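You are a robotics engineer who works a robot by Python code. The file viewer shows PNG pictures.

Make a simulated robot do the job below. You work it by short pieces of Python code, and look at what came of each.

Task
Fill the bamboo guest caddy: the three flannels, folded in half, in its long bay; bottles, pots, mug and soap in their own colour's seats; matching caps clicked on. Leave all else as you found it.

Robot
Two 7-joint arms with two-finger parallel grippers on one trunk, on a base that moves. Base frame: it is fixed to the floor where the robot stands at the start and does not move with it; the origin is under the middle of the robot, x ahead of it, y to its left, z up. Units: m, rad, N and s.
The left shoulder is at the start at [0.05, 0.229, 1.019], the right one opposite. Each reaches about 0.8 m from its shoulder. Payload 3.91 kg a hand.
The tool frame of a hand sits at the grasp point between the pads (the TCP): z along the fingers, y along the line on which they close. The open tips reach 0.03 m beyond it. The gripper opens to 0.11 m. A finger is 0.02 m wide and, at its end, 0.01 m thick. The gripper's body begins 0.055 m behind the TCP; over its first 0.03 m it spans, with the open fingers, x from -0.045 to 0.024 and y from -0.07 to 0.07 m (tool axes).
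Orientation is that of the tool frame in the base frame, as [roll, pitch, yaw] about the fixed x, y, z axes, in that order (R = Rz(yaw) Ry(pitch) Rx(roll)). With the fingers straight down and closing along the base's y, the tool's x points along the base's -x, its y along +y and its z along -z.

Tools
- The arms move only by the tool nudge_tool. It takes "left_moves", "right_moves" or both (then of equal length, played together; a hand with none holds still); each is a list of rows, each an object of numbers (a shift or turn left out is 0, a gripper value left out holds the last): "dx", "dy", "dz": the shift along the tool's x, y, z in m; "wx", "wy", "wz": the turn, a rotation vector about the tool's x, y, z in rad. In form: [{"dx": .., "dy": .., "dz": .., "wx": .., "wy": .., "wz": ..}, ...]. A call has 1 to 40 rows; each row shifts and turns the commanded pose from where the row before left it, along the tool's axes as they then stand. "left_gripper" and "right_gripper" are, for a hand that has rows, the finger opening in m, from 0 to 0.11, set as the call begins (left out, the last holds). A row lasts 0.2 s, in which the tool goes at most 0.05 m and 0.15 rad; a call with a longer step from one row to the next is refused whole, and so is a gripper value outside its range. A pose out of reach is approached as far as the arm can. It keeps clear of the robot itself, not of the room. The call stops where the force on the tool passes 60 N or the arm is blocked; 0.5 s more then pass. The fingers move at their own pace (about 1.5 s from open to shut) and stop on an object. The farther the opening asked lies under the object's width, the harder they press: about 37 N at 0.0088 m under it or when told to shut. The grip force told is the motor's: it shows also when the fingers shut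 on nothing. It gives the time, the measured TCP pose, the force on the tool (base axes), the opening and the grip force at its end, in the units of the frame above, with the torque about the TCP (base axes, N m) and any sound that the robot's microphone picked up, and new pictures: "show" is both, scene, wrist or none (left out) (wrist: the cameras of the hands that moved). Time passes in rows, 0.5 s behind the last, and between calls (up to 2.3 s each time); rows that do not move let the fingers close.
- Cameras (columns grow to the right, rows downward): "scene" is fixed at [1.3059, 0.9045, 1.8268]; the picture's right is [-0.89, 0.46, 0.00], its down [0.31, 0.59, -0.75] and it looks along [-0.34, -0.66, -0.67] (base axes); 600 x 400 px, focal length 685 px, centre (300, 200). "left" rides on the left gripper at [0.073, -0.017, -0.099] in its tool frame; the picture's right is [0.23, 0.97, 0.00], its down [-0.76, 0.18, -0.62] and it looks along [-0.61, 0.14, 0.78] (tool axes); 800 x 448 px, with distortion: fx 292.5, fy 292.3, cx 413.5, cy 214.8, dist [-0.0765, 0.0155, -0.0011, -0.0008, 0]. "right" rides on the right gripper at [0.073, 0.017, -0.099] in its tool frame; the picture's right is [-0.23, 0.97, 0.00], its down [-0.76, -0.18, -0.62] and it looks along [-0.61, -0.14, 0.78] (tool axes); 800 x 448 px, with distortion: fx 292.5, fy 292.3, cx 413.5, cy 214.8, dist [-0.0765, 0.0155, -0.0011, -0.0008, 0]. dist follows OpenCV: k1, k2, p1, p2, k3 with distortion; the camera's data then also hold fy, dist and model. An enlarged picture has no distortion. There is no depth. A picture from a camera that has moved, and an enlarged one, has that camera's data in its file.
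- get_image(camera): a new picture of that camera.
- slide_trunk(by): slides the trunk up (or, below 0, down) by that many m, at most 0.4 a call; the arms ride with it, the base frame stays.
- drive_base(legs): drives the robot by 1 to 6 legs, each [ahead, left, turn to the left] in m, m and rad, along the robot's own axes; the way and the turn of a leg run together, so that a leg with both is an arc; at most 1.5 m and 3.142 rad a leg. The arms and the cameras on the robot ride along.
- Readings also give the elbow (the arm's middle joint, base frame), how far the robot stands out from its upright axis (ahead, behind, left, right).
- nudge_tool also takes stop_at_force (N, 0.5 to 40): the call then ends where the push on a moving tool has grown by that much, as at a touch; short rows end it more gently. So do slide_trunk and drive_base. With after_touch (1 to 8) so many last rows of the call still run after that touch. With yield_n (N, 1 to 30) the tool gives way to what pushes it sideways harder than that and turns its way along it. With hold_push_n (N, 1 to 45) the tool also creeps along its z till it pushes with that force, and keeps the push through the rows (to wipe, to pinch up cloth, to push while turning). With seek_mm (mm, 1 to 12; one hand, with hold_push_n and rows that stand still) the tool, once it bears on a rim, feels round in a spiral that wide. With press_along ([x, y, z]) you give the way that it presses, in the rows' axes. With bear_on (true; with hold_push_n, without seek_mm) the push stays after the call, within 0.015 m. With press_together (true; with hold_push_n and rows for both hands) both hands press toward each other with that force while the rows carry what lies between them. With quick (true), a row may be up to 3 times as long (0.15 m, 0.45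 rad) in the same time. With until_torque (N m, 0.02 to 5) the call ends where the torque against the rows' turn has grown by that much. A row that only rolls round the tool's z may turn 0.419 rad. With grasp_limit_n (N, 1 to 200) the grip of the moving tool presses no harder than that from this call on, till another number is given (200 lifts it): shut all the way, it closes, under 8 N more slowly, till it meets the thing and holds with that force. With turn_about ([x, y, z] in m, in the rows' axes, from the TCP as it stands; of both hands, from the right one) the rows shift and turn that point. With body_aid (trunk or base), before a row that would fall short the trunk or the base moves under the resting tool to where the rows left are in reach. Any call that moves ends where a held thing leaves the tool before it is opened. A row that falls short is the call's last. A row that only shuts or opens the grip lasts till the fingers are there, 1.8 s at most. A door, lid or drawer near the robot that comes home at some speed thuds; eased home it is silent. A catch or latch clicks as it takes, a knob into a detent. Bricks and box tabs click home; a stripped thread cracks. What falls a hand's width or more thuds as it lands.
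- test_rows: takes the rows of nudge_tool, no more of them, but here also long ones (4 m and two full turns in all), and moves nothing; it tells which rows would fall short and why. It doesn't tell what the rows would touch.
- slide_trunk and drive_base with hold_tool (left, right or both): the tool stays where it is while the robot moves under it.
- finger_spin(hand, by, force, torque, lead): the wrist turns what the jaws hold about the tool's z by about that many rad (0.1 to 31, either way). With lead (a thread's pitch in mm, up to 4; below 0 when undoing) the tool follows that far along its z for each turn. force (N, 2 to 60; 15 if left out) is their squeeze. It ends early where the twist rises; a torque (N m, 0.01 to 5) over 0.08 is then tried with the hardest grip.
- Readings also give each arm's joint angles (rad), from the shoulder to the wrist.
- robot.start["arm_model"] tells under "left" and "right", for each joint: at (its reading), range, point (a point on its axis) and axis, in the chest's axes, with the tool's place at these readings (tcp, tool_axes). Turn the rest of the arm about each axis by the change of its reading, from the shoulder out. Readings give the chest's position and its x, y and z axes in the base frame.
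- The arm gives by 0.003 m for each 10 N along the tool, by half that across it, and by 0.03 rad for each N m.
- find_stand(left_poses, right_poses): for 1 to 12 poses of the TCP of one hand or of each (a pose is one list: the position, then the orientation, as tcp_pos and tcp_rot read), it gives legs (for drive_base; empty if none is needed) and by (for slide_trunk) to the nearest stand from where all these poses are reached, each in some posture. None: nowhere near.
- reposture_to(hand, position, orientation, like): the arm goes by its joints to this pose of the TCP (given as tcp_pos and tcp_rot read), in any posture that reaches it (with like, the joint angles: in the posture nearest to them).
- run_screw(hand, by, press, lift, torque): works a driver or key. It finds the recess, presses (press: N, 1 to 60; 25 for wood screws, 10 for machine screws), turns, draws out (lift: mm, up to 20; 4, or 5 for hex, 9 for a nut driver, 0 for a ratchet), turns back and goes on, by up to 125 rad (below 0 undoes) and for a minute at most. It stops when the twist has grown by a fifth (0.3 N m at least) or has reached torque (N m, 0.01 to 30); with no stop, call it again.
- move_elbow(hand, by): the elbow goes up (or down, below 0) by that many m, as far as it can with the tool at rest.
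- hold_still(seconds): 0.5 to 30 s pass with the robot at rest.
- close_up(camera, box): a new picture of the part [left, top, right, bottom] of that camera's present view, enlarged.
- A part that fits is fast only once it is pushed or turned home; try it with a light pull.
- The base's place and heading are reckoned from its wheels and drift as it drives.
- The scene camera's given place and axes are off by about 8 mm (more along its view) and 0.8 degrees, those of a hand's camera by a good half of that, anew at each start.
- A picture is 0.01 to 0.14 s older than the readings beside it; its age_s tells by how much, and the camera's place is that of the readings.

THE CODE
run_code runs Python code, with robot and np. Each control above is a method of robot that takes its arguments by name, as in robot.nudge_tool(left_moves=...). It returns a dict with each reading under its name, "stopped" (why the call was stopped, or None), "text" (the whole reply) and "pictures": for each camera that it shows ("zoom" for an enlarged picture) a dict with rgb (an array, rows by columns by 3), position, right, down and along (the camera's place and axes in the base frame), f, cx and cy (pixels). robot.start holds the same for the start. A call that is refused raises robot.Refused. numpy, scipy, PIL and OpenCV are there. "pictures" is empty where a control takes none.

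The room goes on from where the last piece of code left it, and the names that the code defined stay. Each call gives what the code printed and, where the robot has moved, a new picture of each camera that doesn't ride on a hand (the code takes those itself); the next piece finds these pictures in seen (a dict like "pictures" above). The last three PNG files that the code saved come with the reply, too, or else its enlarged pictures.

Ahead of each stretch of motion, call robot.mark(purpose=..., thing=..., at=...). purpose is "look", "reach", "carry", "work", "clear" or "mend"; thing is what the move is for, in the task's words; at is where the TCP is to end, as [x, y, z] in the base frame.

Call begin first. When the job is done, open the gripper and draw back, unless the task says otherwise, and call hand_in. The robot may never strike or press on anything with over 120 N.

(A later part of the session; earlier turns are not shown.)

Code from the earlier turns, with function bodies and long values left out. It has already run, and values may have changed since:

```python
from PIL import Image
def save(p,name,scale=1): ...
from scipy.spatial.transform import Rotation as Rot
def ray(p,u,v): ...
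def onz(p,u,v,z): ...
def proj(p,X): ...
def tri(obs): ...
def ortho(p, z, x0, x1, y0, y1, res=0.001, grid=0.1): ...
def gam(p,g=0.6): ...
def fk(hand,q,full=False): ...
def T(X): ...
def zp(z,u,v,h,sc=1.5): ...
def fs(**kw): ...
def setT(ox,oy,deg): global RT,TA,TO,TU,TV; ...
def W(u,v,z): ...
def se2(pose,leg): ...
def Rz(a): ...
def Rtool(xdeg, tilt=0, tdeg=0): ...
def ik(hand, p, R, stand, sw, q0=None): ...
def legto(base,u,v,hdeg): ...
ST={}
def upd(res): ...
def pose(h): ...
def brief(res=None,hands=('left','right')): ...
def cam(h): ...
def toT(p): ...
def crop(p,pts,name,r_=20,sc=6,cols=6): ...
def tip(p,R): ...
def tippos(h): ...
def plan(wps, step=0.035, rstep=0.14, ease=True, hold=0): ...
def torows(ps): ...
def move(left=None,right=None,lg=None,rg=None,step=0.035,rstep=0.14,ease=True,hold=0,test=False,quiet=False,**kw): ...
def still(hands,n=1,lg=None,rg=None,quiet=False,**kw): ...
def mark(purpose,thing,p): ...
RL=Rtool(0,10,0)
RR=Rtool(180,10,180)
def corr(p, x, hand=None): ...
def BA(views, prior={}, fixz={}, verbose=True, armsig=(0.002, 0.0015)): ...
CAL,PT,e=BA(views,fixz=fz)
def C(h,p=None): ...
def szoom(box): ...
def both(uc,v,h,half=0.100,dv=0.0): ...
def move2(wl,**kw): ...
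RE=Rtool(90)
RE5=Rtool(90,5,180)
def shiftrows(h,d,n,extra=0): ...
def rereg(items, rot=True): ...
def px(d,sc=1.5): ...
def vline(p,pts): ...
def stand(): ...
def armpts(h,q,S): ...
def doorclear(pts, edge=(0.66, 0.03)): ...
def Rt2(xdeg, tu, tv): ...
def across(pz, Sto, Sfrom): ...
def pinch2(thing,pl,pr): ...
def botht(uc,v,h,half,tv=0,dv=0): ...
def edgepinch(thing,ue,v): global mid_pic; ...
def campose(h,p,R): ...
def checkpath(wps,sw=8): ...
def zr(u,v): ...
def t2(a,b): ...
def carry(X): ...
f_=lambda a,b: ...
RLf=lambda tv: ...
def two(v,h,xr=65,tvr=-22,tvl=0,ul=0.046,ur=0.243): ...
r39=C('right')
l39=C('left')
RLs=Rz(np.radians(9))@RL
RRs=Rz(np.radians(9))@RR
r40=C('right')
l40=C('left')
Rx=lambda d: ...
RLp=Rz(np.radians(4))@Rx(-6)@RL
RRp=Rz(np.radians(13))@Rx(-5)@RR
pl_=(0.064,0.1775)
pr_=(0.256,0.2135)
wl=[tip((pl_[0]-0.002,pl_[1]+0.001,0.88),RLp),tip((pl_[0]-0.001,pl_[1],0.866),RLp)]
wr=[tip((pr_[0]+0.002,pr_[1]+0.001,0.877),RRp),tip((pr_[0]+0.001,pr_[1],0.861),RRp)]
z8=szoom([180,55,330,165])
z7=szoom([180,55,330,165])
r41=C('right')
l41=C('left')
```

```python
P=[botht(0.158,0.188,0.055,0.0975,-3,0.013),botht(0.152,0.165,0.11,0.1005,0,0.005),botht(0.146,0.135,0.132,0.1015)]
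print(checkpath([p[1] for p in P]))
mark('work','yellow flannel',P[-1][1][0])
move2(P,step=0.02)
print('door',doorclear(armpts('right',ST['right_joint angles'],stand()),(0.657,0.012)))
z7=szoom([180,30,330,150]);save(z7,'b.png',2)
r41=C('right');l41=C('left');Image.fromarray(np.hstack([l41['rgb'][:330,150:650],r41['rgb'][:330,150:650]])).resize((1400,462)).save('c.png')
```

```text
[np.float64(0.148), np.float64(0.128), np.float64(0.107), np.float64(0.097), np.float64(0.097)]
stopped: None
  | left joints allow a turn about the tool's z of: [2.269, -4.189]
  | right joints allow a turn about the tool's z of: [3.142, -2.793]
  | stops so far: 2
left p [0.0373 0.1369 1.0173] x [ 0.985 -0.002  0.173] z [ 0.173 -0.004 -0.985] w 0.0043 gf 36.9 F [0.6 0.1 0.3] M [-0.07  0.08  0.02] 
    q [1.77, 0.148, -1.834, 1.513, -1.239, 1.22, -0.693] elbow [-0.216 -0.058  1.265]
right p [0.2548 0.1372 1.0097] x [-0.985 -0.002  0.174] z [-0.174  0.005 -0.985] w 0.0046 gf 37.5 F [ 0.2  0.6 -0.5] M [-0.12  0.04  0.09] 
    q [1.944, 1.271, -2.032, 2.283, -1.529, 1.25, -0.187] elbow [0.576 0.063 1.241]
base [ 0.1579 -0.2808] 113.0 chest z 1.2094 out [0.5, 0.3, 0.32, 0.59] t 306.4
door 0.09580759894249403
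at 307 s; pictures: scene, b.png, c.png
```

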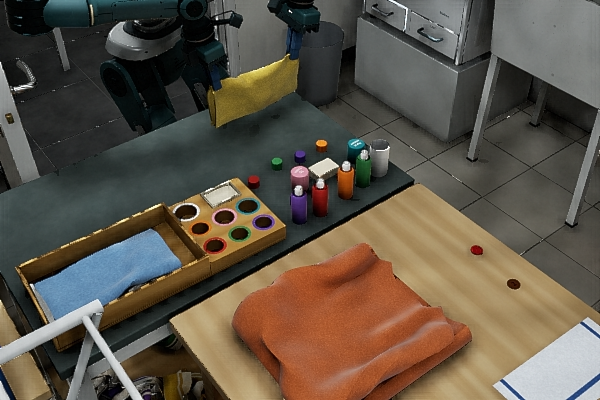

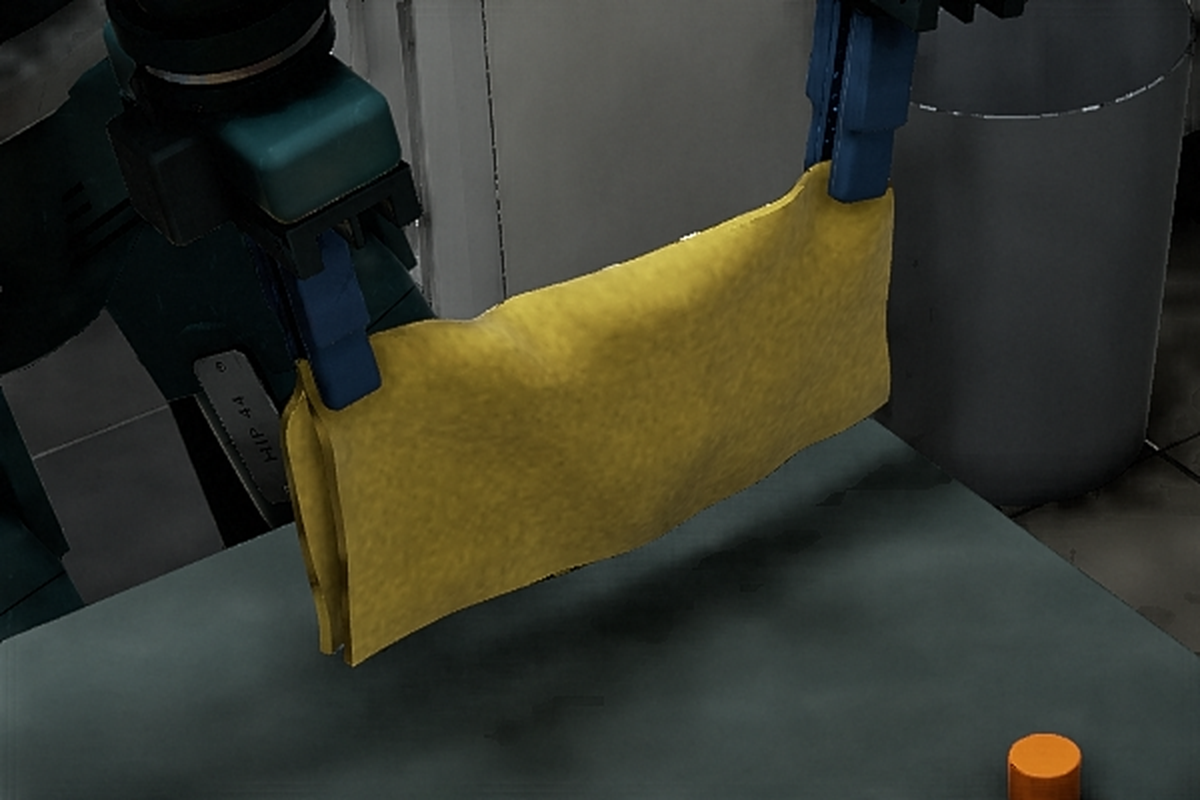

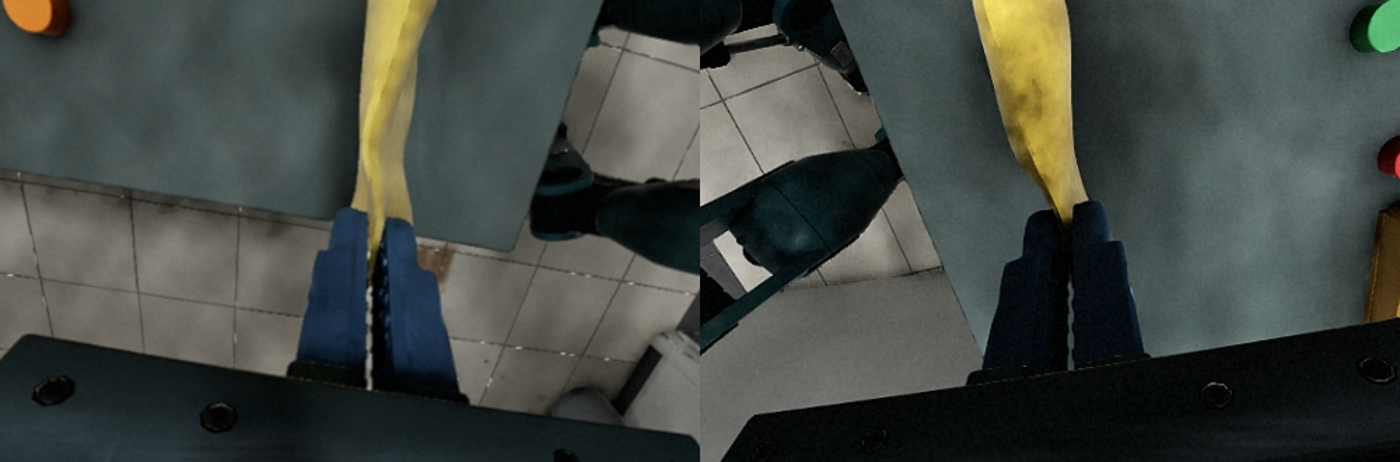

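```python
hf=0.1035;uc=0.1435
pathB=[botht(uc,0.14,0.112,hf),botht(uc,0.18,0.092,hf,0),botht(uc,0.214,0.058,hf,5),botht(uc,0.241,0.025,hf,10),botht(uc,0.252,0.012,hf,12)]
print(checkpath([p[1] for p in pathB]))
mark('work','yellow flannel',pathB[-1][1][0])
move2(pathB,step=0.018)
z7=szoom([190,70,340,180]);save(z7,'b.png',2)
r41=C('right');l41=C('left');Image.fromarray(np.hstack([l41['rgb'][:330,200:750],r41['rgb'][:330,50:600]])).resize((1400,420)).save('c.png')
```

```text
[np.float64(0.096), np.float64(0.112), np.float64(0.127), np.float64(0.136), np.float64(0.136)]
stopped: None
  | left joints allow a turn about the tool's z of: [1.92, -4.014]
  | right joints allow a turn about the tool's z of: [3.316, -2.793]
  | stops so far: 2
left p [0.035  0.2456 0.9006] x [ 0.985 -0.039  0.17 ] z [ 0.175  0.209 -0.962] w 0.0043 gf 37.2 F [ 0.3 -0.2  0.4] M [-0.11  0.01 -0.02] 
    q [1.489, -0.063, -1.923, 1.009, -1.44, 0.958, -0.937] elbow [-0.157 -0.03   1.18 ]
right p [0.2519 0.2455 0.8932] x [-0.985 -0.034  0.169] z [-0.172  0.207 -0.963] w 0.0046 gf 36.5 F [ 0.2 -0.2 -0.1] M [-0.19  0.03  0.05] 
    q [1.651, 1.084, -2.128, 1.913, -1.895, 0.878, -0.229] elbow [0.532 0.105 1.215]
base [ 0.1579 -0.2809] 113.0 chest z 1.2125 out [0.59, 0.3, 0.3, 0.57] t 309.9
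at 310 s; pictures: scene, b.png, c.png
```

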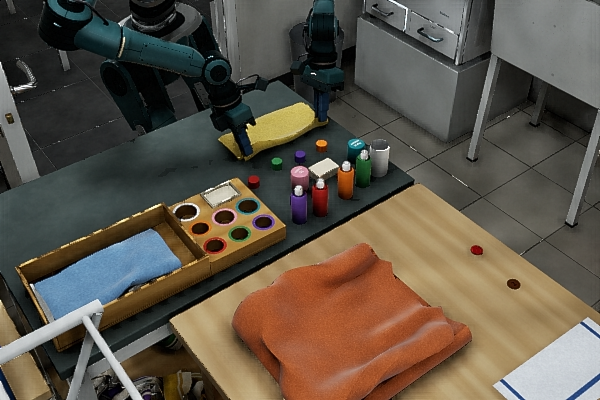

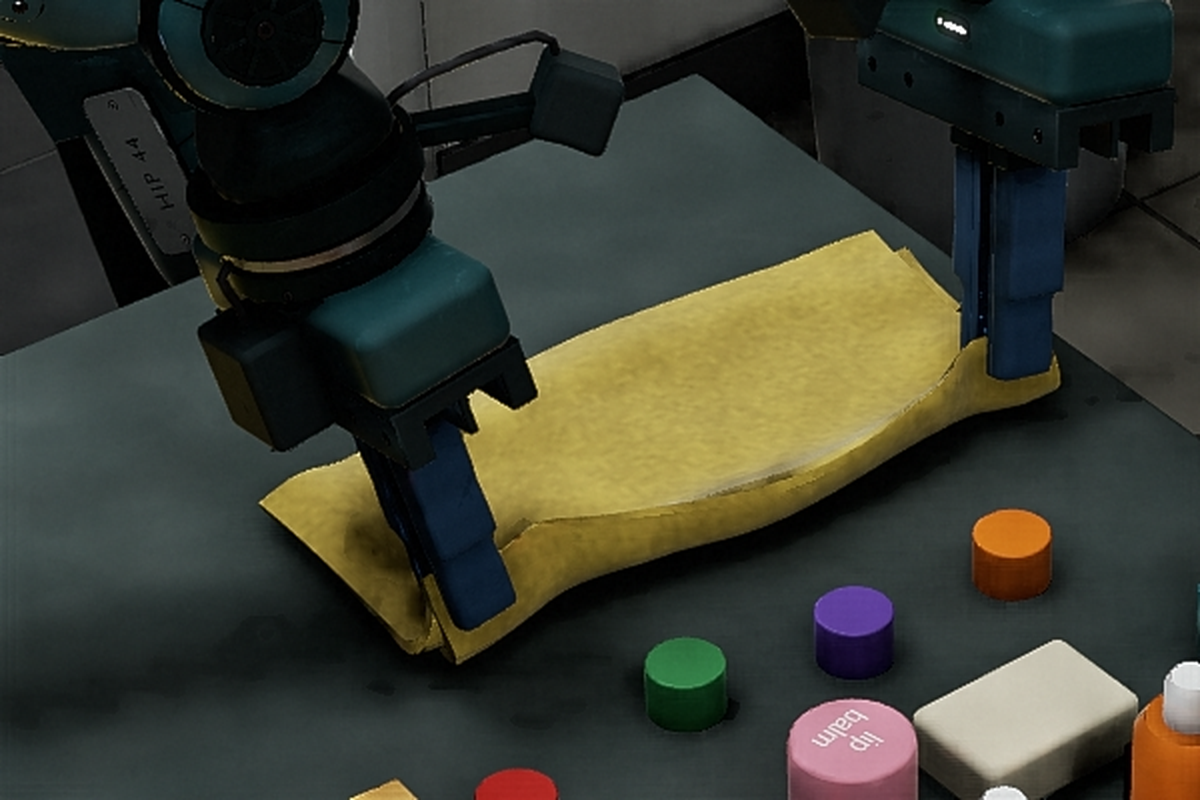

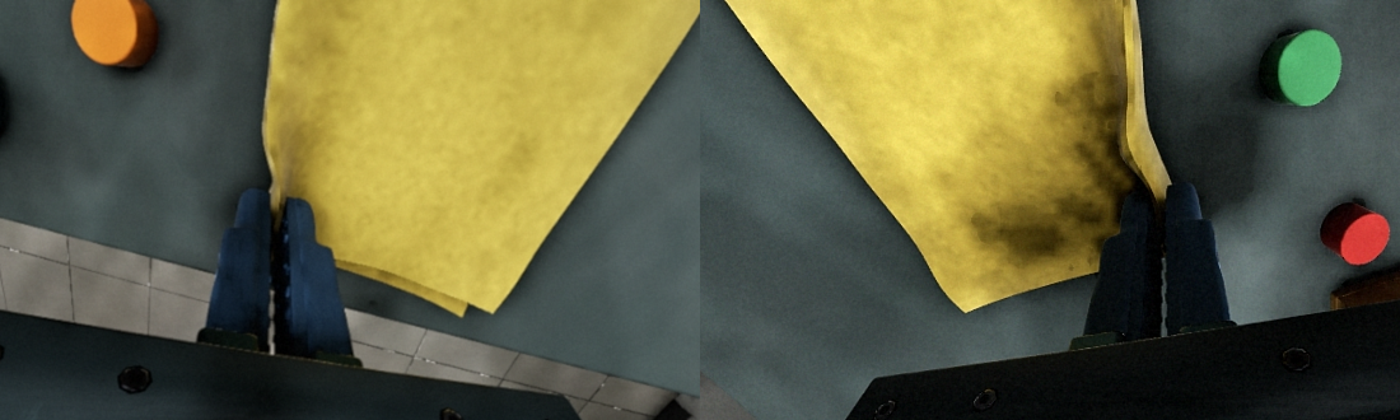

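```python
mark('clear','yellow flannel',(0.25,0.25,0.94))
move2([botht(uc,0.254,0.016,hf,12),botht(uc,0.257,0.019,hf,12)],lg=0.028,rg=0.028,step=0.002,ease=False,quiet=True)
a=botht(uc,0.257,0.06,hf,12)
wr=[a[1],tip((0.248,0.19,0.90),RE5)];print(checkpath(wr))
mark('reach','yellow flannel',wr[-1][0])
move(left=[a[0],tip((-0.10,0.10,0.99),Rt2(30,7,5))],right=wr,rg=0.05,step=0.03)
print('door',doorclear(armpts('right',ST['right_joint angles'],stand()),(0.657,0.012)))
r7=C('right');save(r7,'a.png',1.2)
z=szoom([190,70,340,180]);save(z,'b.png',2)
Image.fromarray(np.hstack([ortho(z,0.862,0.0,0.30,0.1,0.30,0.0005,0.05),ortho(r7,0.856,0.14,0.32,0.1,0.30,0.0005,0.02)])).save('c.png')
```

```text
[np.float64(0.138), np.float64(0.133), np.float64(0.138), np.float64(0.141), np.float64(0.144), np.float64(0.145), np.float64(0.145), np.float64(0.143), np.float64(0.143)]
stopped: None
  | left joints allow a turn about the tool's z of: [2.618, -3.665]
  | right joints allow a turn about the tool's z of: [1.571, -4.189]
  | stops so far: 2
left p [-0.1029  0.097   1.0207] x [0.858 0.491 0.149] z [ 0.123  0.085 -0.989] w 0.0284 gf 0.1 F [ 0.3 -0.1  0.3] M [ 0.01  0.04 -0.02] 
    q [1.887, 0.553, -1.974, 1.794, -1.316, 1.147, -0.312] elbow [-0.31  -0.144  1.287]
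right p [0.251  0.191  0.9299] x [-0.004  1.    -0.007] z [-0.081 -0.007 -0.997] w 0.0505 gf 0.0 F [ 0.1  0.5 -0.2] M [-0.07  0.01  0.  ] 
    q [1.709, 1.098, -2.044, 2.011, -1.635, 1.15, 1.302] elbow [0.535 0.103 1.222]
base [ 0.1579 -0.2808] 113.0 chest z 1.2093 out [0.51, 0.3, 0.44, 0.57] t 314.8
door 0.15232193204236655
at 315 s; pictures: scene, a.png, b.png, c.png
```

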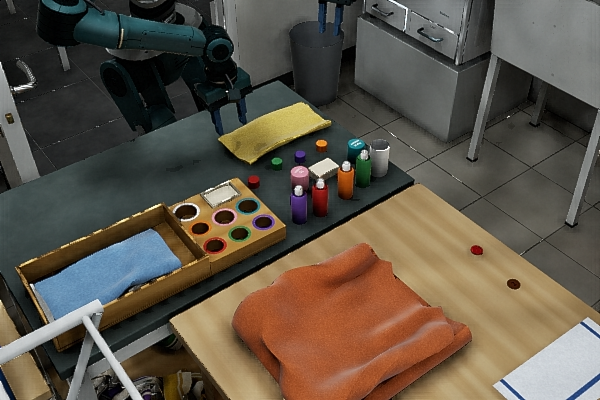

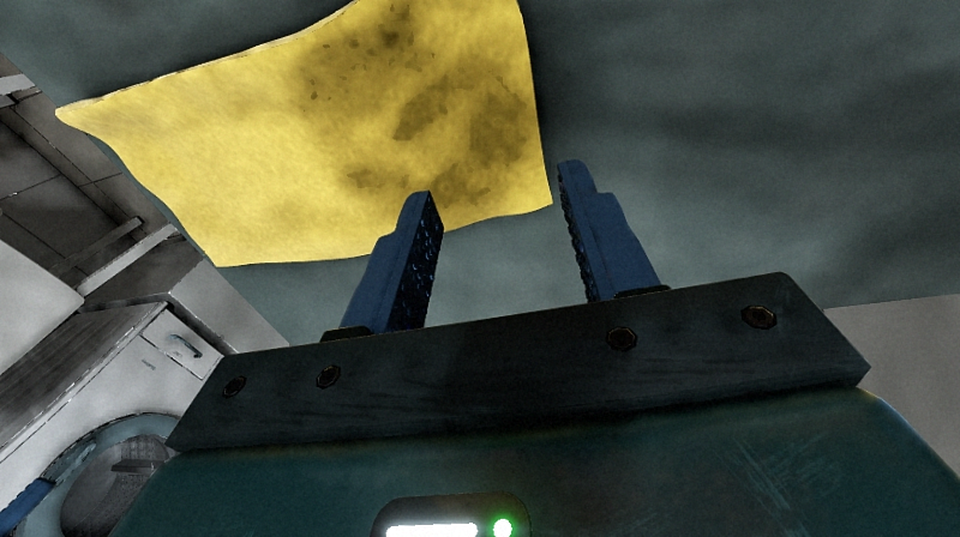

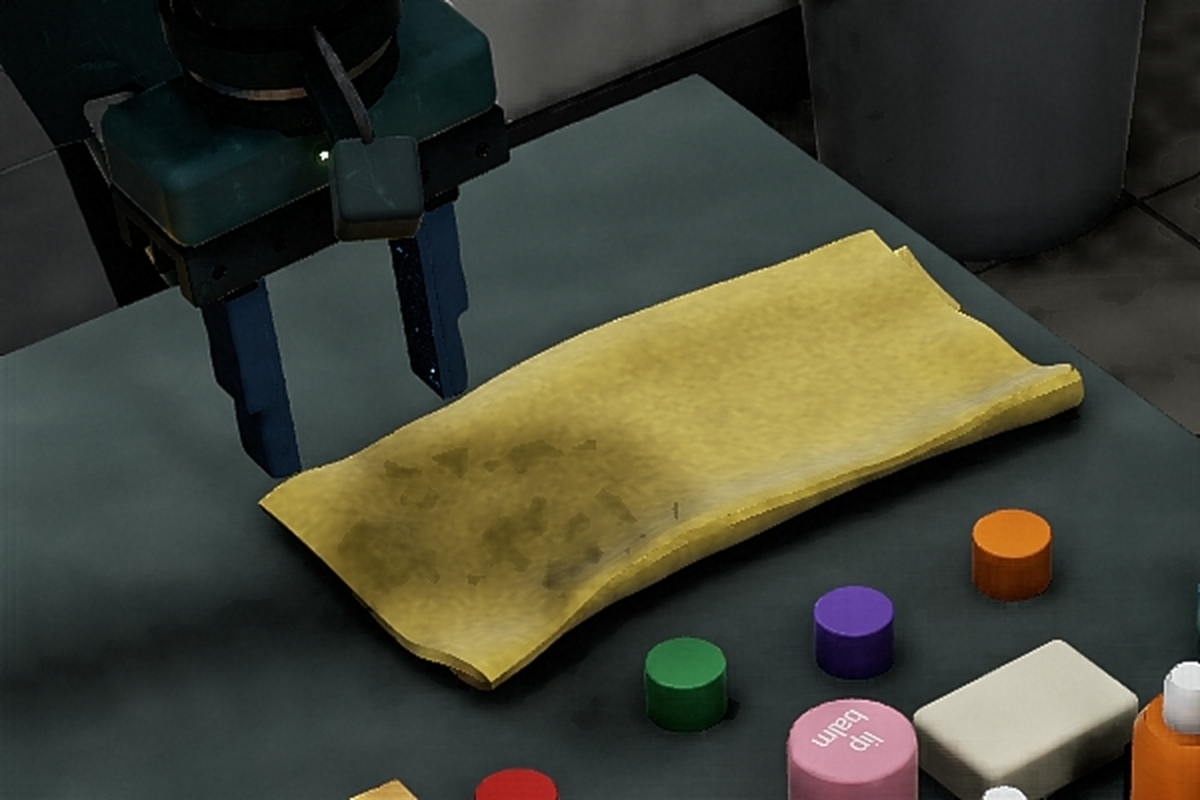

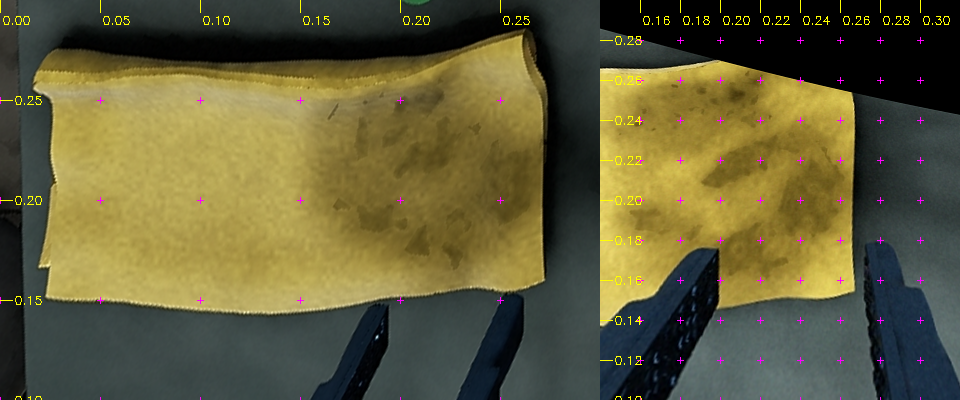

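```python
edgepinch('yellow flannel',0.2665,0.203)
r9=C('right');save(r9,'a.png',1.2)
z=szoom([195,100,300,180]);save(z,'b.png',2)
```

```text
[0.2466 0.2017 0.8514] [1.2, 0.0, 4.0]
stopped: None
  | right joints allow a turn about the tool's z of: [1.571, -4.363]
  | stops so far: 2
right p [0.2312 0.2024 0.8826] x [-0.003  1.     0.003] z [-0.095  0.003 -0.995] w 0.0081 gf 28.8 F [-0.  -0.1  4.1] M [-0.05  0.07  0.01] 
    q [1.6, 0.988, -2.07, 1.894, -1.693, 1.023, 1.326] elbow [0.506 0.121 1.206]
base [ 0.1579 -0.2809] 113.0 chest z 1.2097 out [0.51, 0.3, 0.44, 0.55] t 319.9
[0.2283 0.2025 0.8527]
at 320 s; pictures: scene, a.png, b.png
```

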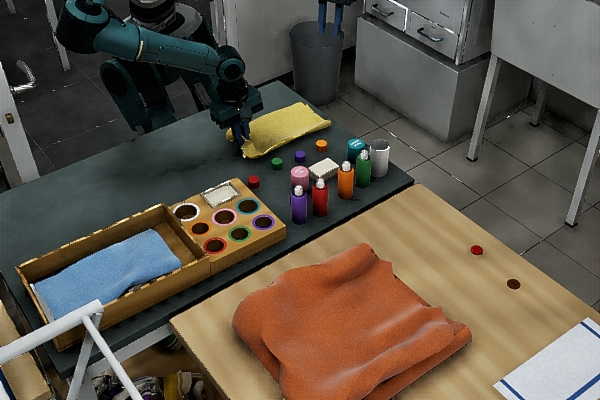

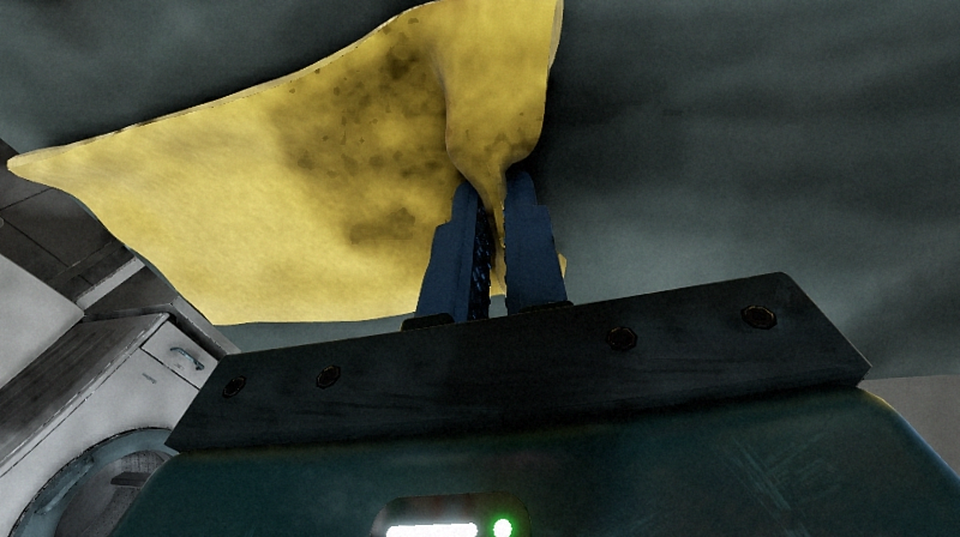

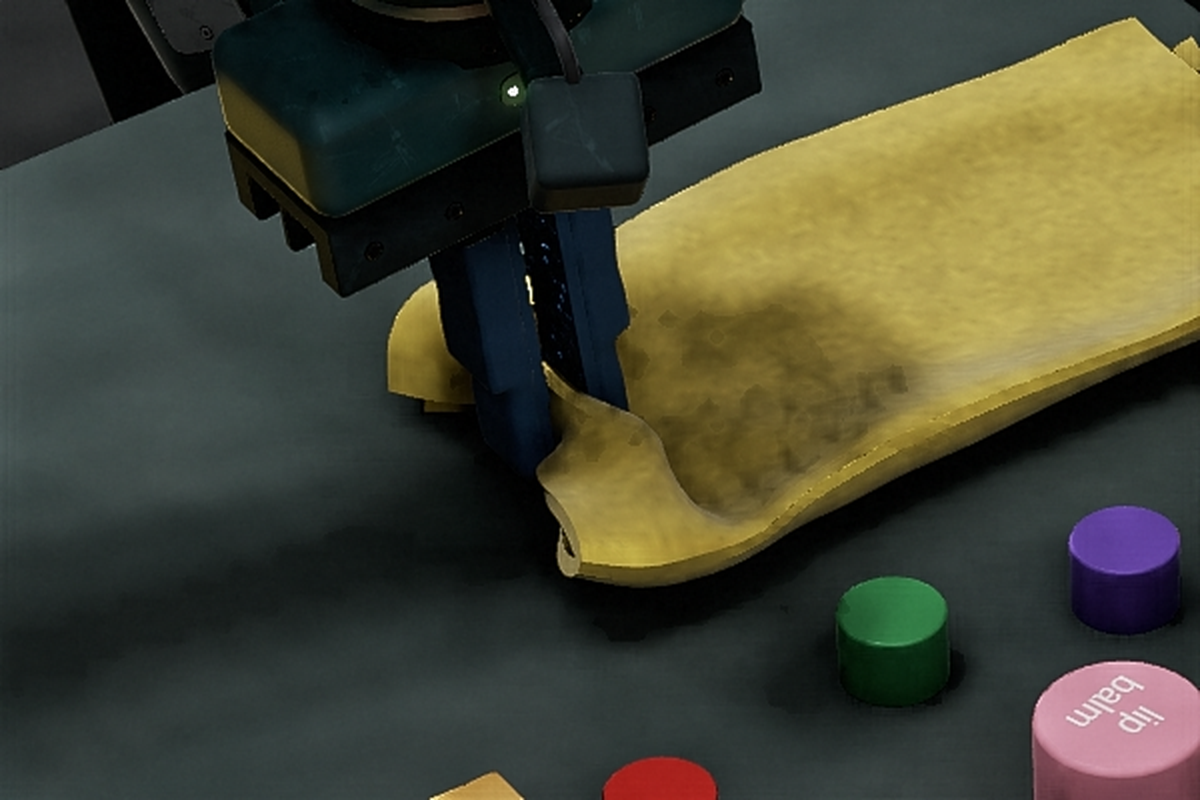

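```python
wr=[tip((0.226,0.203,0.89),RE5),tip((0.195,0.203,0.97),RE),tip((0.15,0.205,1.06),RE),tip((0.155,0.215,1.13),RE),tip((0.22,0.265,1.155),RE)]
print(checkpath(wr))
mark('carry','yellow flannel',wr[-1][0])
move(right=wr,step=0.025)
z=szoom([170,0,330,160]);save(z,'b.png',2)
r9=C('right');save(r9,'a.png',1.2)
```

```text
[np.float64(0.169), np.float64(0.175), np.float64(0.206), np.float64(0.229), np.float64(0.24), np.float64(0.227), np.float64(0.208), np.float64(0.208)]
stopped: None
  | right joints allow a turn about the tool's z of: [1.92, -4.189]
  | stops so far: 2
right p [0.2199 0.2651 1.1833] x [0.002 1.    0.   ] z [ 0.004 -0.    -1.   ] w 0.0078 gf 28.1 F [ 0.1  0.3 -0.2] M [-0.02  0.03  0.01] 
    q [2.079, 0.845, -1.778, 1.555, -1.241, 1.756, 1.114] elbow [0.474 0.117 1.313]
base [ 0.1579 -0.2809] 113.0 chest z 1.2093 out [0.56, 0.3, 0.44, 0.52] t 323.8
at 324 s; pictures: scene, b.png, a.png
```

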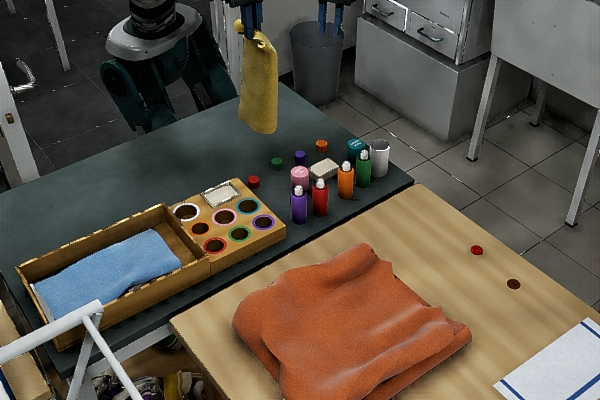

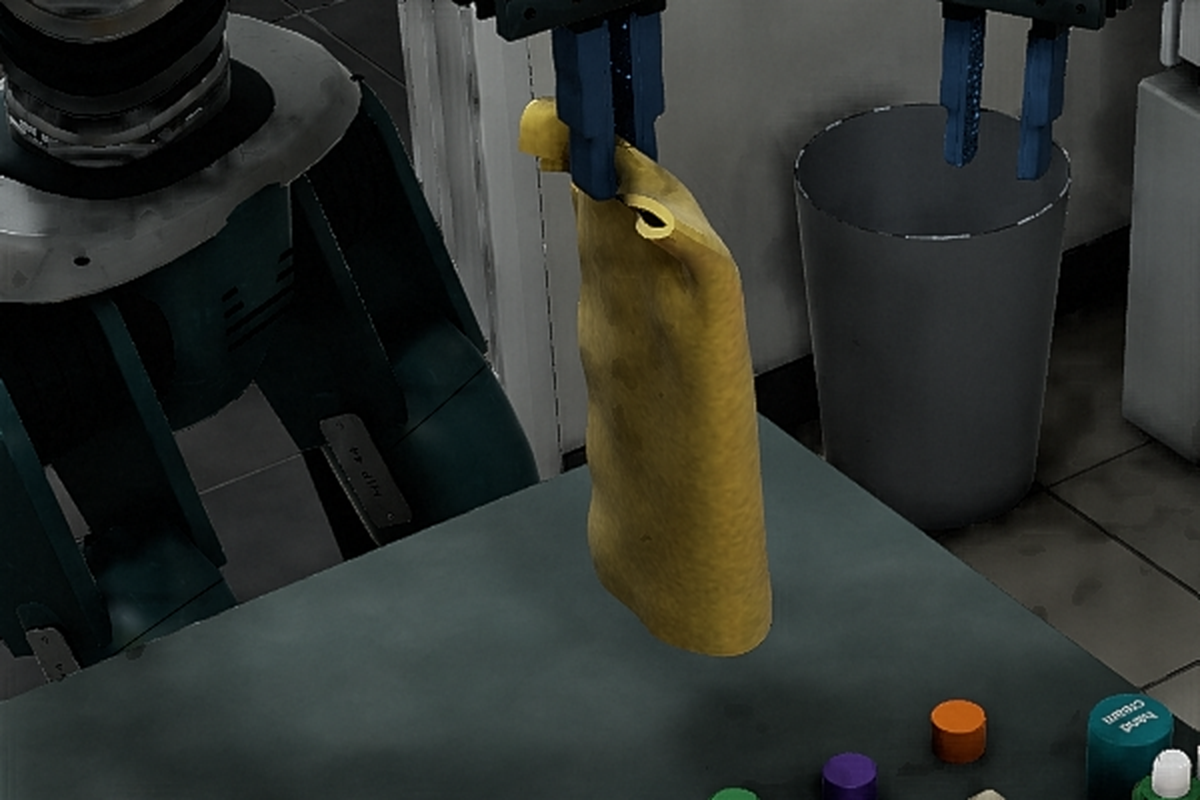

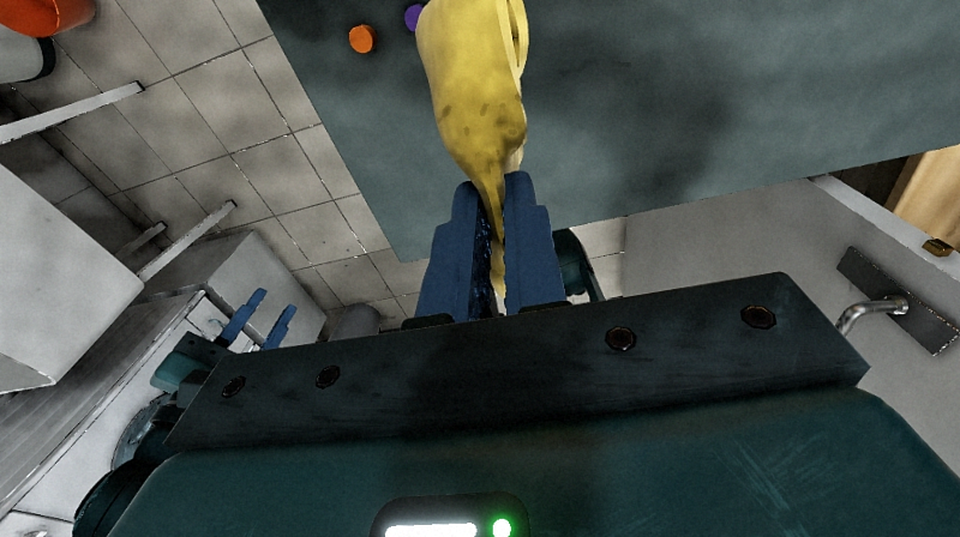

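```python
mark('carry','yellow flannel',(0.242,0.27,1.185))
lg=legto(ST['robot x, y, heading'],0.228,-0.279,118);print(lg)
res=upd(robot.drive_base(legs=[lg]));brief(res,('right',))
print('door',doorclear(armpts('right',ST['right_joint angles'],stand()),(0.657,0.012)))
wr=[tip((0.33,0.36,1.157),Rt2(92,0,0)),tip((0.44,0.41,1.152),Rt2(90,-3,2)),tip((0.53,0.418,1.147),Rt2(90,-8,4))]
print(checkpath(wr))
mark('carry','yellow flannel',wr[-1][0])
move(right=wr,step=[0.03,0.03,0.018])
r42=C('right');save(r42,'a.png',1.5)
z=szoom([60,100,280,320]);save(z,'b.png',2)
```

```text
[-0.028513741595012385, -0.06411763039442679, 0.0870618092552724]
stopped: None
  | stops so far: 2
right p [0.2412 0.271  1.1832] x [-0.083  0.997 -0.001] z [ 0.005 -0.001 -1.   ] w 0.0078 gf 28.3 F [ 0.4  0.2 -0.3] M [-0.03  0.06 -0.07] 
    q [2.08, 0.845, -1.78, 1.559, -1.241, 1.756, 1.119] elbow [0.508 0.147 1.313]
base [ 0.2297 -0.2798] 118.2 chest z 1.2091 out [0.56, 0.3, 0.44, 0.52] t 325.7
door 0.18414198254202715
[np.float64(0.184), np.float64(0.174), np.float64(0.17), np.float64(0.153), np.float64(0.142), np.float64(0.119), np.float64(0.116)]
stopped: None
  | right joints allow a turn about the tool's z of: [2.793, -3.142]
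  | stops so far: 2
right p [0.5344 0.4158 1.177 ] x [-0.003  0.998  0.068] z [-0.137  0.067 -0.988] w 0.0076 gf 28.2 F [-0.1  0.5 -0.8] M [-0.07 -0.1   0.02] 
    q [2.061, 1.143, -1.787, 0.833, -1.452, 1.785, 0.187] elbow [0.587 0.117 1.275]
base [ 0.23   -0.2798] 118.2 chest z 1.2094 out [0.53, 0.3, 0.44, 0.69] t 329.1
at 330 s; pictures: scene, a.png, b.png
```

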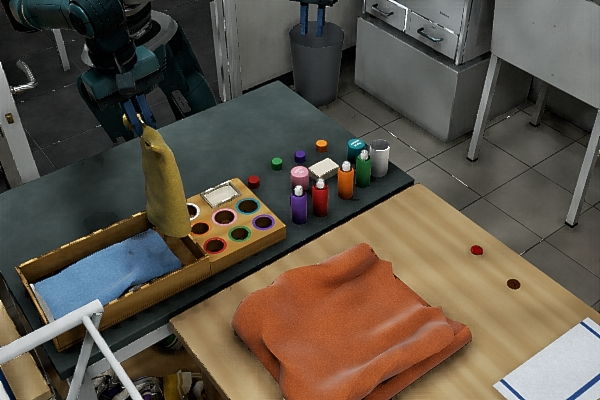

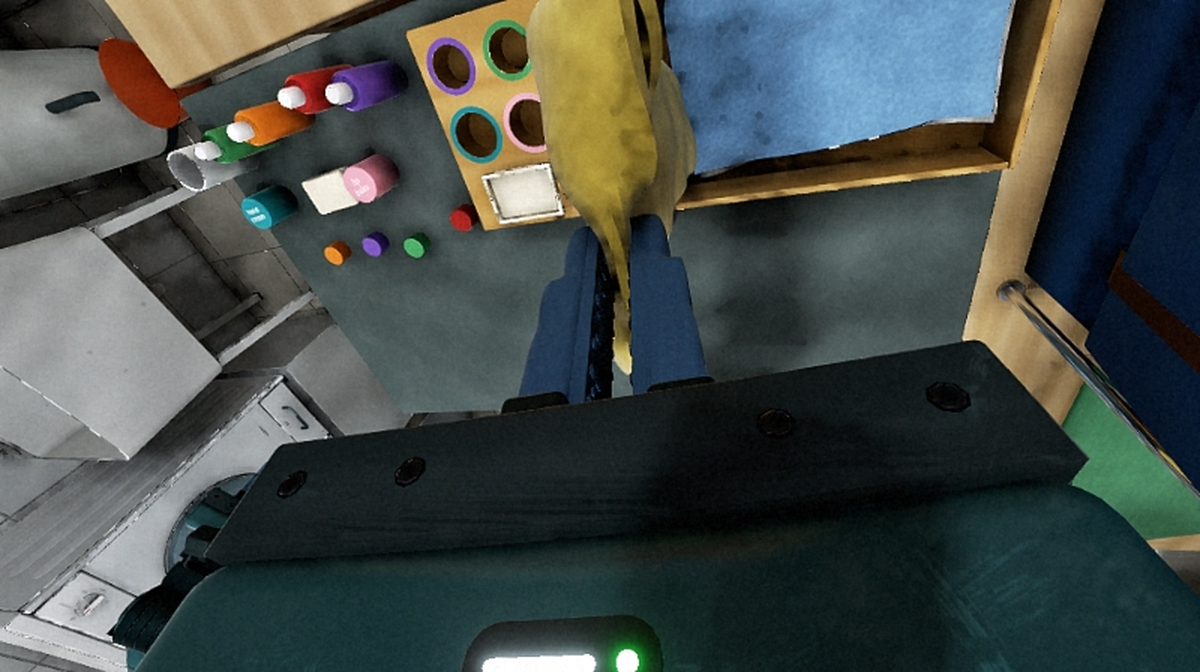

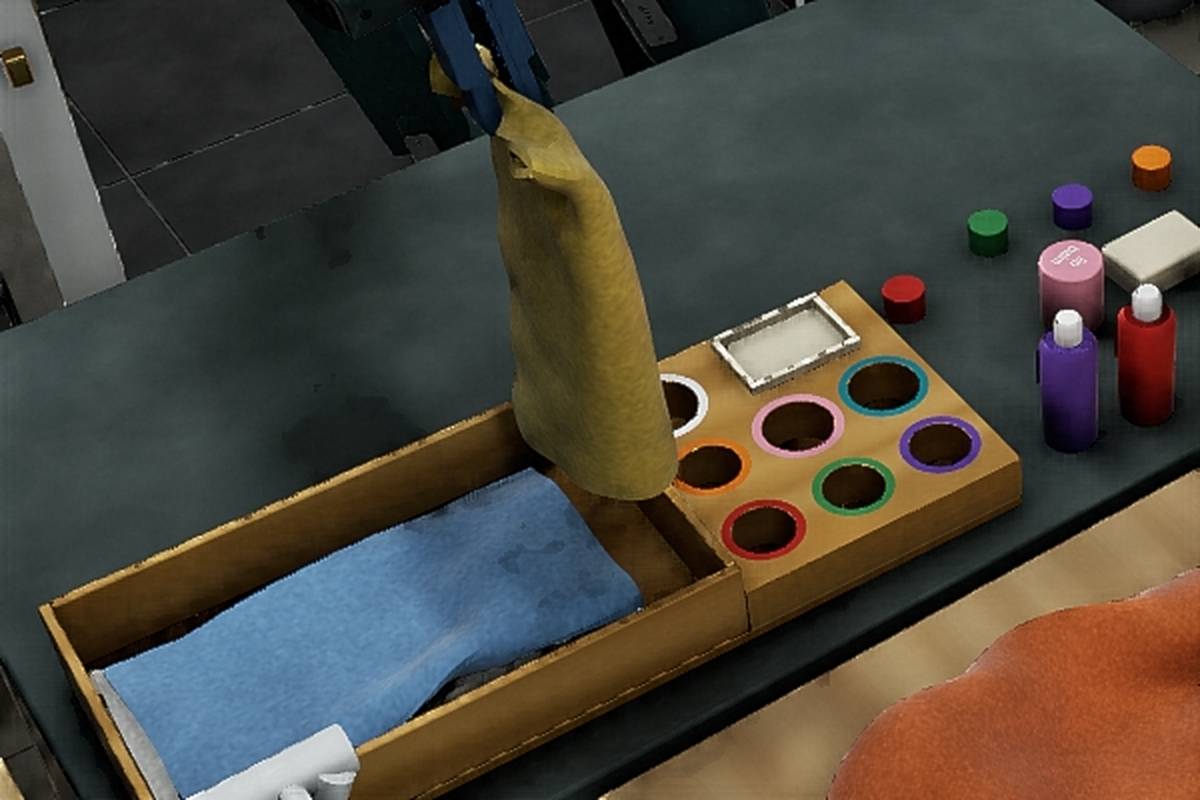

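```python
print(PT)
r43=C('right');save(r43,'a.png',1.5)
z=szoom([100,100,260,270]);save(z,'b.png',2)
ob={n:tuple(proj(r43,PT[n])) for n in('cr','cg','cp','co','pink','teal','blkFL','blkNL','bayNR')}
print({n:np.round(np.array(v)*1.5) for n,v in ob.items()})
crop(r43,ob,'c.png',12,5,8)
```

```text
{'B1': array([0.5446, 0.0401, 0.859 ]), 'B4': array([0.5425, 0.2917, 0.8595]), 'W1': array([0.0167, 0.0269, 0.8596]), 'W2': array([0.2634, 0.0287, 0.8593]), 'W3': array([0.2639, 0.2794, 0.8603]), 'W4': array([0.0157, 0.2784, 0.8599]), 'Y1': array([0.2796, 0.033 , 0.8591]), 'Y2': array([0.5279, 0.0361, 0.8596]), 'Y3': array([0.5285, 0.2884, 0.8595]), 'Y4': array([0.2791, 0.284 , 0.8589]), 'cg': array([0.2126, 0.3181, 0.8697]), 'co': array([0.0935, 0.3248, 0.8697]), 'cp': array([0.1565, 0.3282, 0.8696]), 'cr': array([0.2887, 0.3408, 0.8694]), 'mug': array([0.0412, 0.4651, 0.9263]), 'pink': array([0.2123, 0.4057, 0.8974]), 'teal': array([0.0547, 0.4009, 0.8972]), 'blkFL': array([0.322 , 0.5152, 0.883 ]), 'blkNL': array([0.322 , 0.3306, 0.883 ]), 'bayFL': array([0.4933, 0.5136, 0.904 ]), 'bayNR': array([0.7926, 0.3304, 0.905 ])}
{'cr': array([462., 222.]), 'cg': array([414., 250.]), 'cp': array([372., 249.]), 'co': array([333., 258.]), 'pink': array([360., 186.]), 'teal': array([255., 216.]), 'blkFL': array([408.,  34.]), 'blkNL': array([488., 231.]), 'bayNR': array([1016.,  165.])}
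at 330 s; pictures: a.png, b.png, c.png
```

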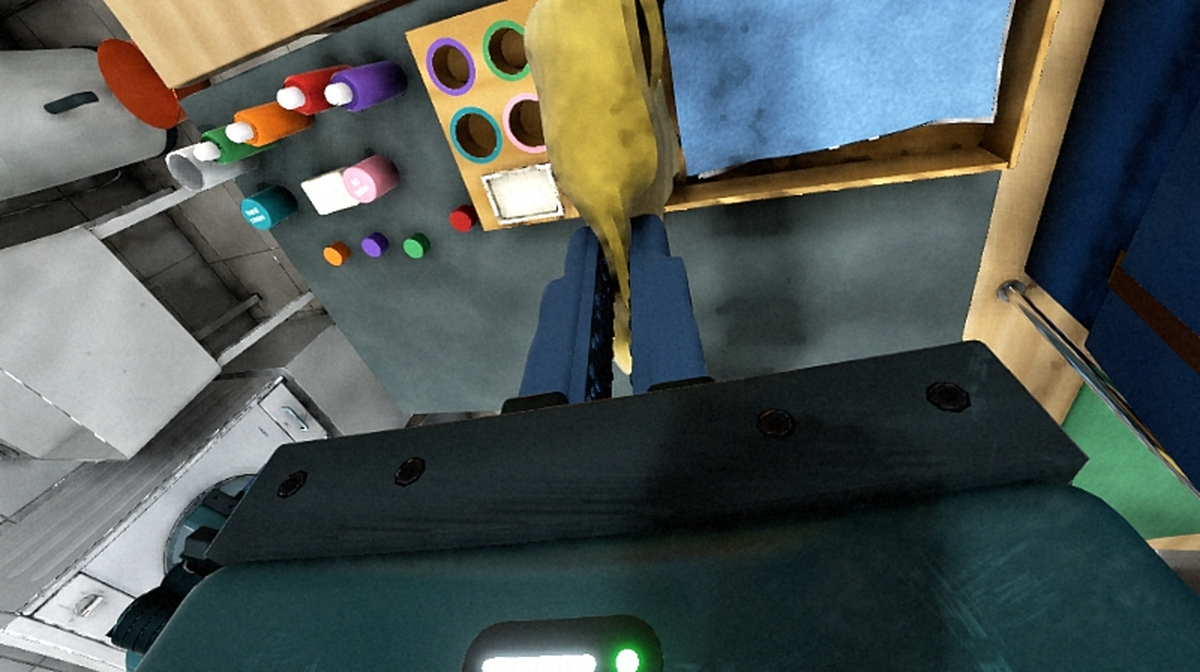

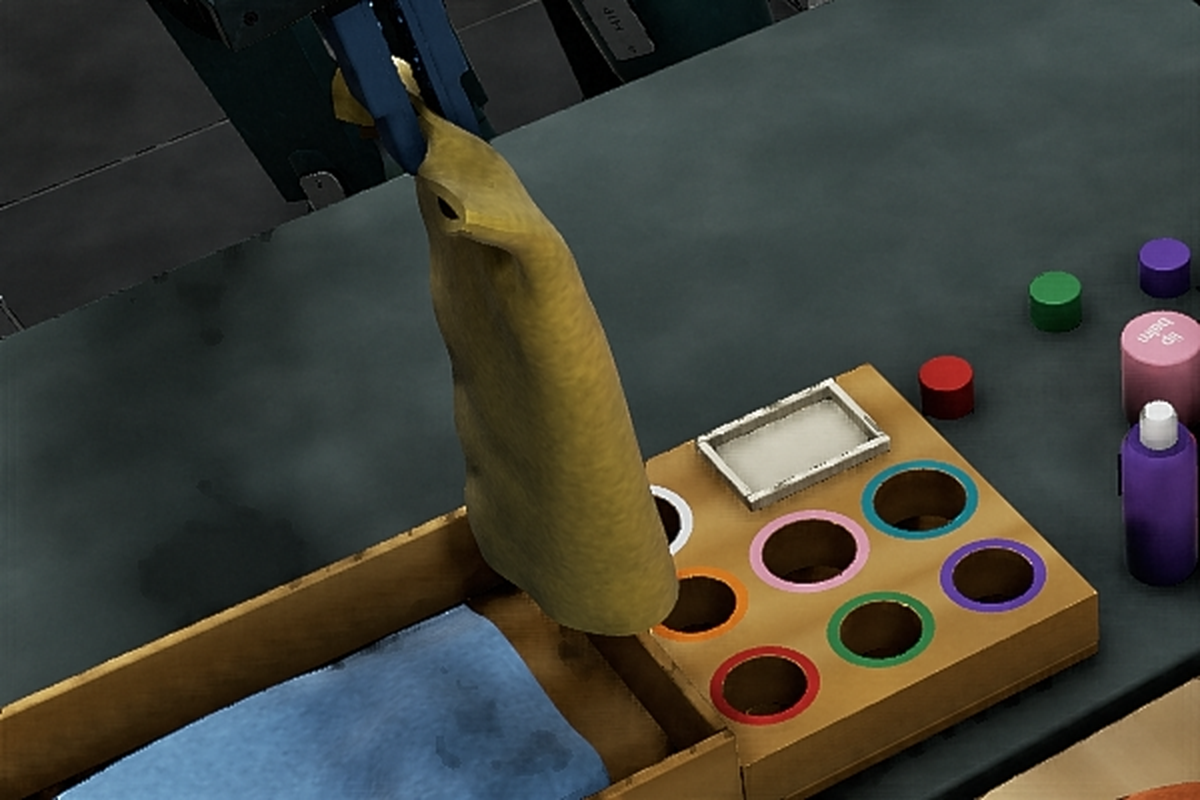

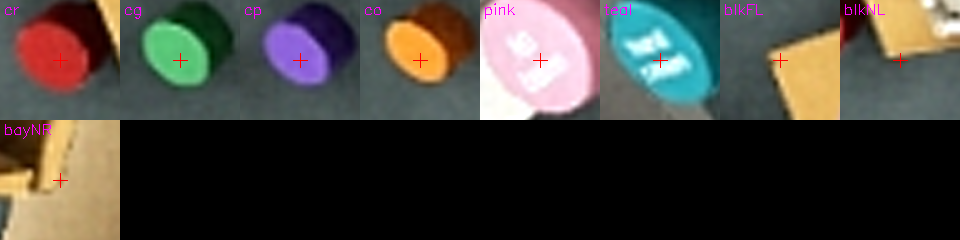

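```python
d=dict(cr=(-1.7,-1.2),cg=(-1,-1.6),cp=(-1,-1.5),co=(-0.9,-1.8),blkFL=(-2.4,-1.5),blkNL=(-2.3,-0.6),bayNR=(-3,2))
rereg([(r43,{n:tuple(np.array(ob[n])+d[n]) for n in d})])
print(tippos('right'),stand(),proj(z,tippos('right'))*2)
for zz_ in(0.925,0.935,0.945): print(zz_,[onz(z,a/2,b/2,zz_).round(3) for a,b in[(467,505),(485,560),(560,622),(630,635),(678,595)]])
```

```text
shift [-0.0034  0.0019 -0.0071] res [-0.   0.3 -0.9  0.5 -0.9  0.2 -1.1  0.4  1.1  0.2  0.5 -0.2  0.4 -0.4
 -0.4]
[0.5321 0.4176 1.1474] (np.float64(0.23643121139213202), np.float64(-0.2831249571383231), np.float64(118.7116056841533), np.float64(1.2094)) [435.775  153.3315]
0.925 [array([0.527, 0.351, 0.925]), array([0.536, 0.386, 0.925]), array([0.528, 0.436, 0.925]), array([0.509, 0.459, 0.925]), array([0.482, 0.451, 0.925])]
0.935 [array([0.53 , 0.362, 0.935]), array([0.539, 0.396, 0.935]), array([0.531, 0.446, 0.935]), array([0.512, 0.469, 0.935]), array([0.486, 0.46 , 0.935])]
0.945 [array([0.534, 0.373, 0.945]), array([0.543, 0.407, 0.945]), array([0.535, 0.456, 0.945]), array([0.516, 0.479, 0.945]), array([0.49 , 0.47 , 0.945])]
at 330 s; pictures: none, as the robot has not moved
```

```python
w1=[tip((0.492,0.421,1.135),Rt2(90,-8,3)),tip((0.478,0.423,1.107),Rt2(90,-8,3))]
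w2=[tip((0.53,0.423,1.08),Rt2(90,-8,3)),tip((0.585,0.421,1.04),Rt2(90,-6,2)),tip((0.64,0.418,0.995),Rt2(90,1,3))]
w3=[tip((0.695,0.413,0.945),Rt2(90,9,5)),tip((0.735,0.409,0.897),Rt2(90,16,7))]
print(checkpath(w1+w2+w3))
move(right=w1+w2+w3,step=0.02,test=True)
```

```text
[np.float64(0.112), np.float64(0.124), np.float64(0.112), np.float64(0.104), np.float64(0.095), np.float64(0.084), np.float64(0.077), np.float64(0.077)]
22 rows: every row is in reach
at 330 s; pictures: scene
```

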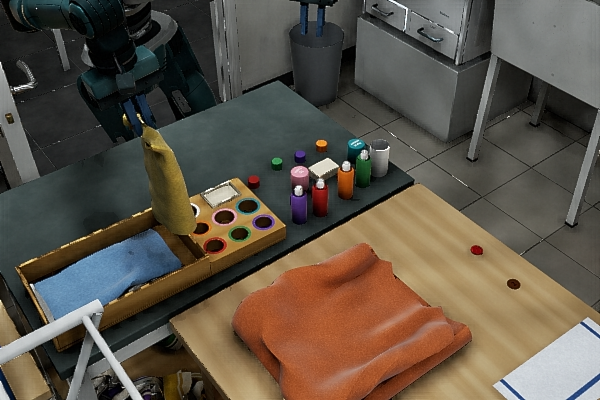

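```python
S=stand();q0=np.array(ST['right_joint angles'])
for P,opts in[((0.64,0.418,0.995),[(1,3),(1,1),(1,0),(3,0)]),((0.695,0.413,0.945),[(9,5),(9,2),(8,1),(10,0)]),((0.735,0.409,0.897),[(16,7),(16,4),(16,2),(14,4),(18,1)]),((0.742,0.409,0.94),[(16,4),(16,2),(14,2)])]:
  o=[]
  for tu,tv in opts:
    q,e,er,el=ik('right',*tip(P,Rt2(90,tu,tv)),S,8,q0);o.append((tu,tv,round(float(e),4),float(round(q[3],2)),round(float(doorclear(armpts('right',q,S),(0.657,0.012))),3)))
  print(P,o)
```

```text
(0.64, 0.418, 0.995) [(1, 3, 0.0, 0.77, 0.093), (1, 1, 0.0, 0.69, 0.104), (1, 0, 0.0, 0.65, 0.11), (3, 0, 0.0, 0.68, 0.109)]
(0.695, 0.413, 0.945) [(9, 5, 0.0, 0.76, 0.081), (9, 2, 0.0, 0.65, 0.099), (8, 1, 0.0, 0.58, 0.106), (10, 0, 0.0, 0.57, 0.11)]
(0.735, 0.409, 0.897) [(16, 7, 0.0, 0.73, 0.077), (16, 4, 0.0, 0.61, 0.095), (16, 2, 0.0, 0.51, 0.109), (14, 4, 0.0, 0.57, 0.097), (18, 1, 0.0, 0.5, 0.113)]
(0.742, 0.409, 0.94) [(16, 4, 0.0, 0.65, 0.088), (16, 2, 0.0, 0.55, 0.101), (14, 2, 0.0, 0.5, 0.105)]
at 330 s; pictures: none, as the robot has not moved
```

```python
w2=[tip((0.53,0.423,1.08),Rt2(90,-8,2)),tip((0.585,0.421,1.04),Rt2(90,-5,1)),tip((0.64,0.418,0.995),Rt2(90,2,0.5))]
w3=[tip((0.695,0.413,0.945),Rt2(90,9,1)),tip((0.735,0.409,0.897),Rt2(90,16,2))]
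print(checkpath(w1+w2+w3))
mark('carry','yellow flannel',w3[-1][0])
move(right=w1+w2,step=0.016)
print('door',doorclear(armpts('right',ST['right_joint angles'],stand()),(0.657,0.012)))
r44=C('right');save(r44,'a.png',1.5)
z=szoom([50,160,250,320]);save(z,'b.png',2)
```

```text
[np.float64(0.112), np.float64(0.124), np.float64(0.116), np.float64(0.109), np.float64(0.106), np.float64(0.104), np.float64(0.106), np.float64(0.109)]
stopped: None
  | right joints allow a turn about the tool's z of: [2.967, -2.967]
  | stops so far: 2
right p [0.6384 0.4181 1.025 ] x [0.006 1.    0.012] z [ 0.031  0.012 -0.999] w 0.0076 gf 27.0 F [ 0.   0.7 -0.1] M [-0.09  0.07  0.01] 
    q [1.765, 1.213, -1.916, 0.691, -1.431, 1.506, -0.03] elbow [0.601 0.117 1.227]
base [ 0.2368 -0.2822] 118.6 chest z 1.2096 out [0.51, 0.3, 0.44, 0.76] t 334.0
door 0.10628835881167825
at 335 s; pictures: scene, a.png, b.png
```

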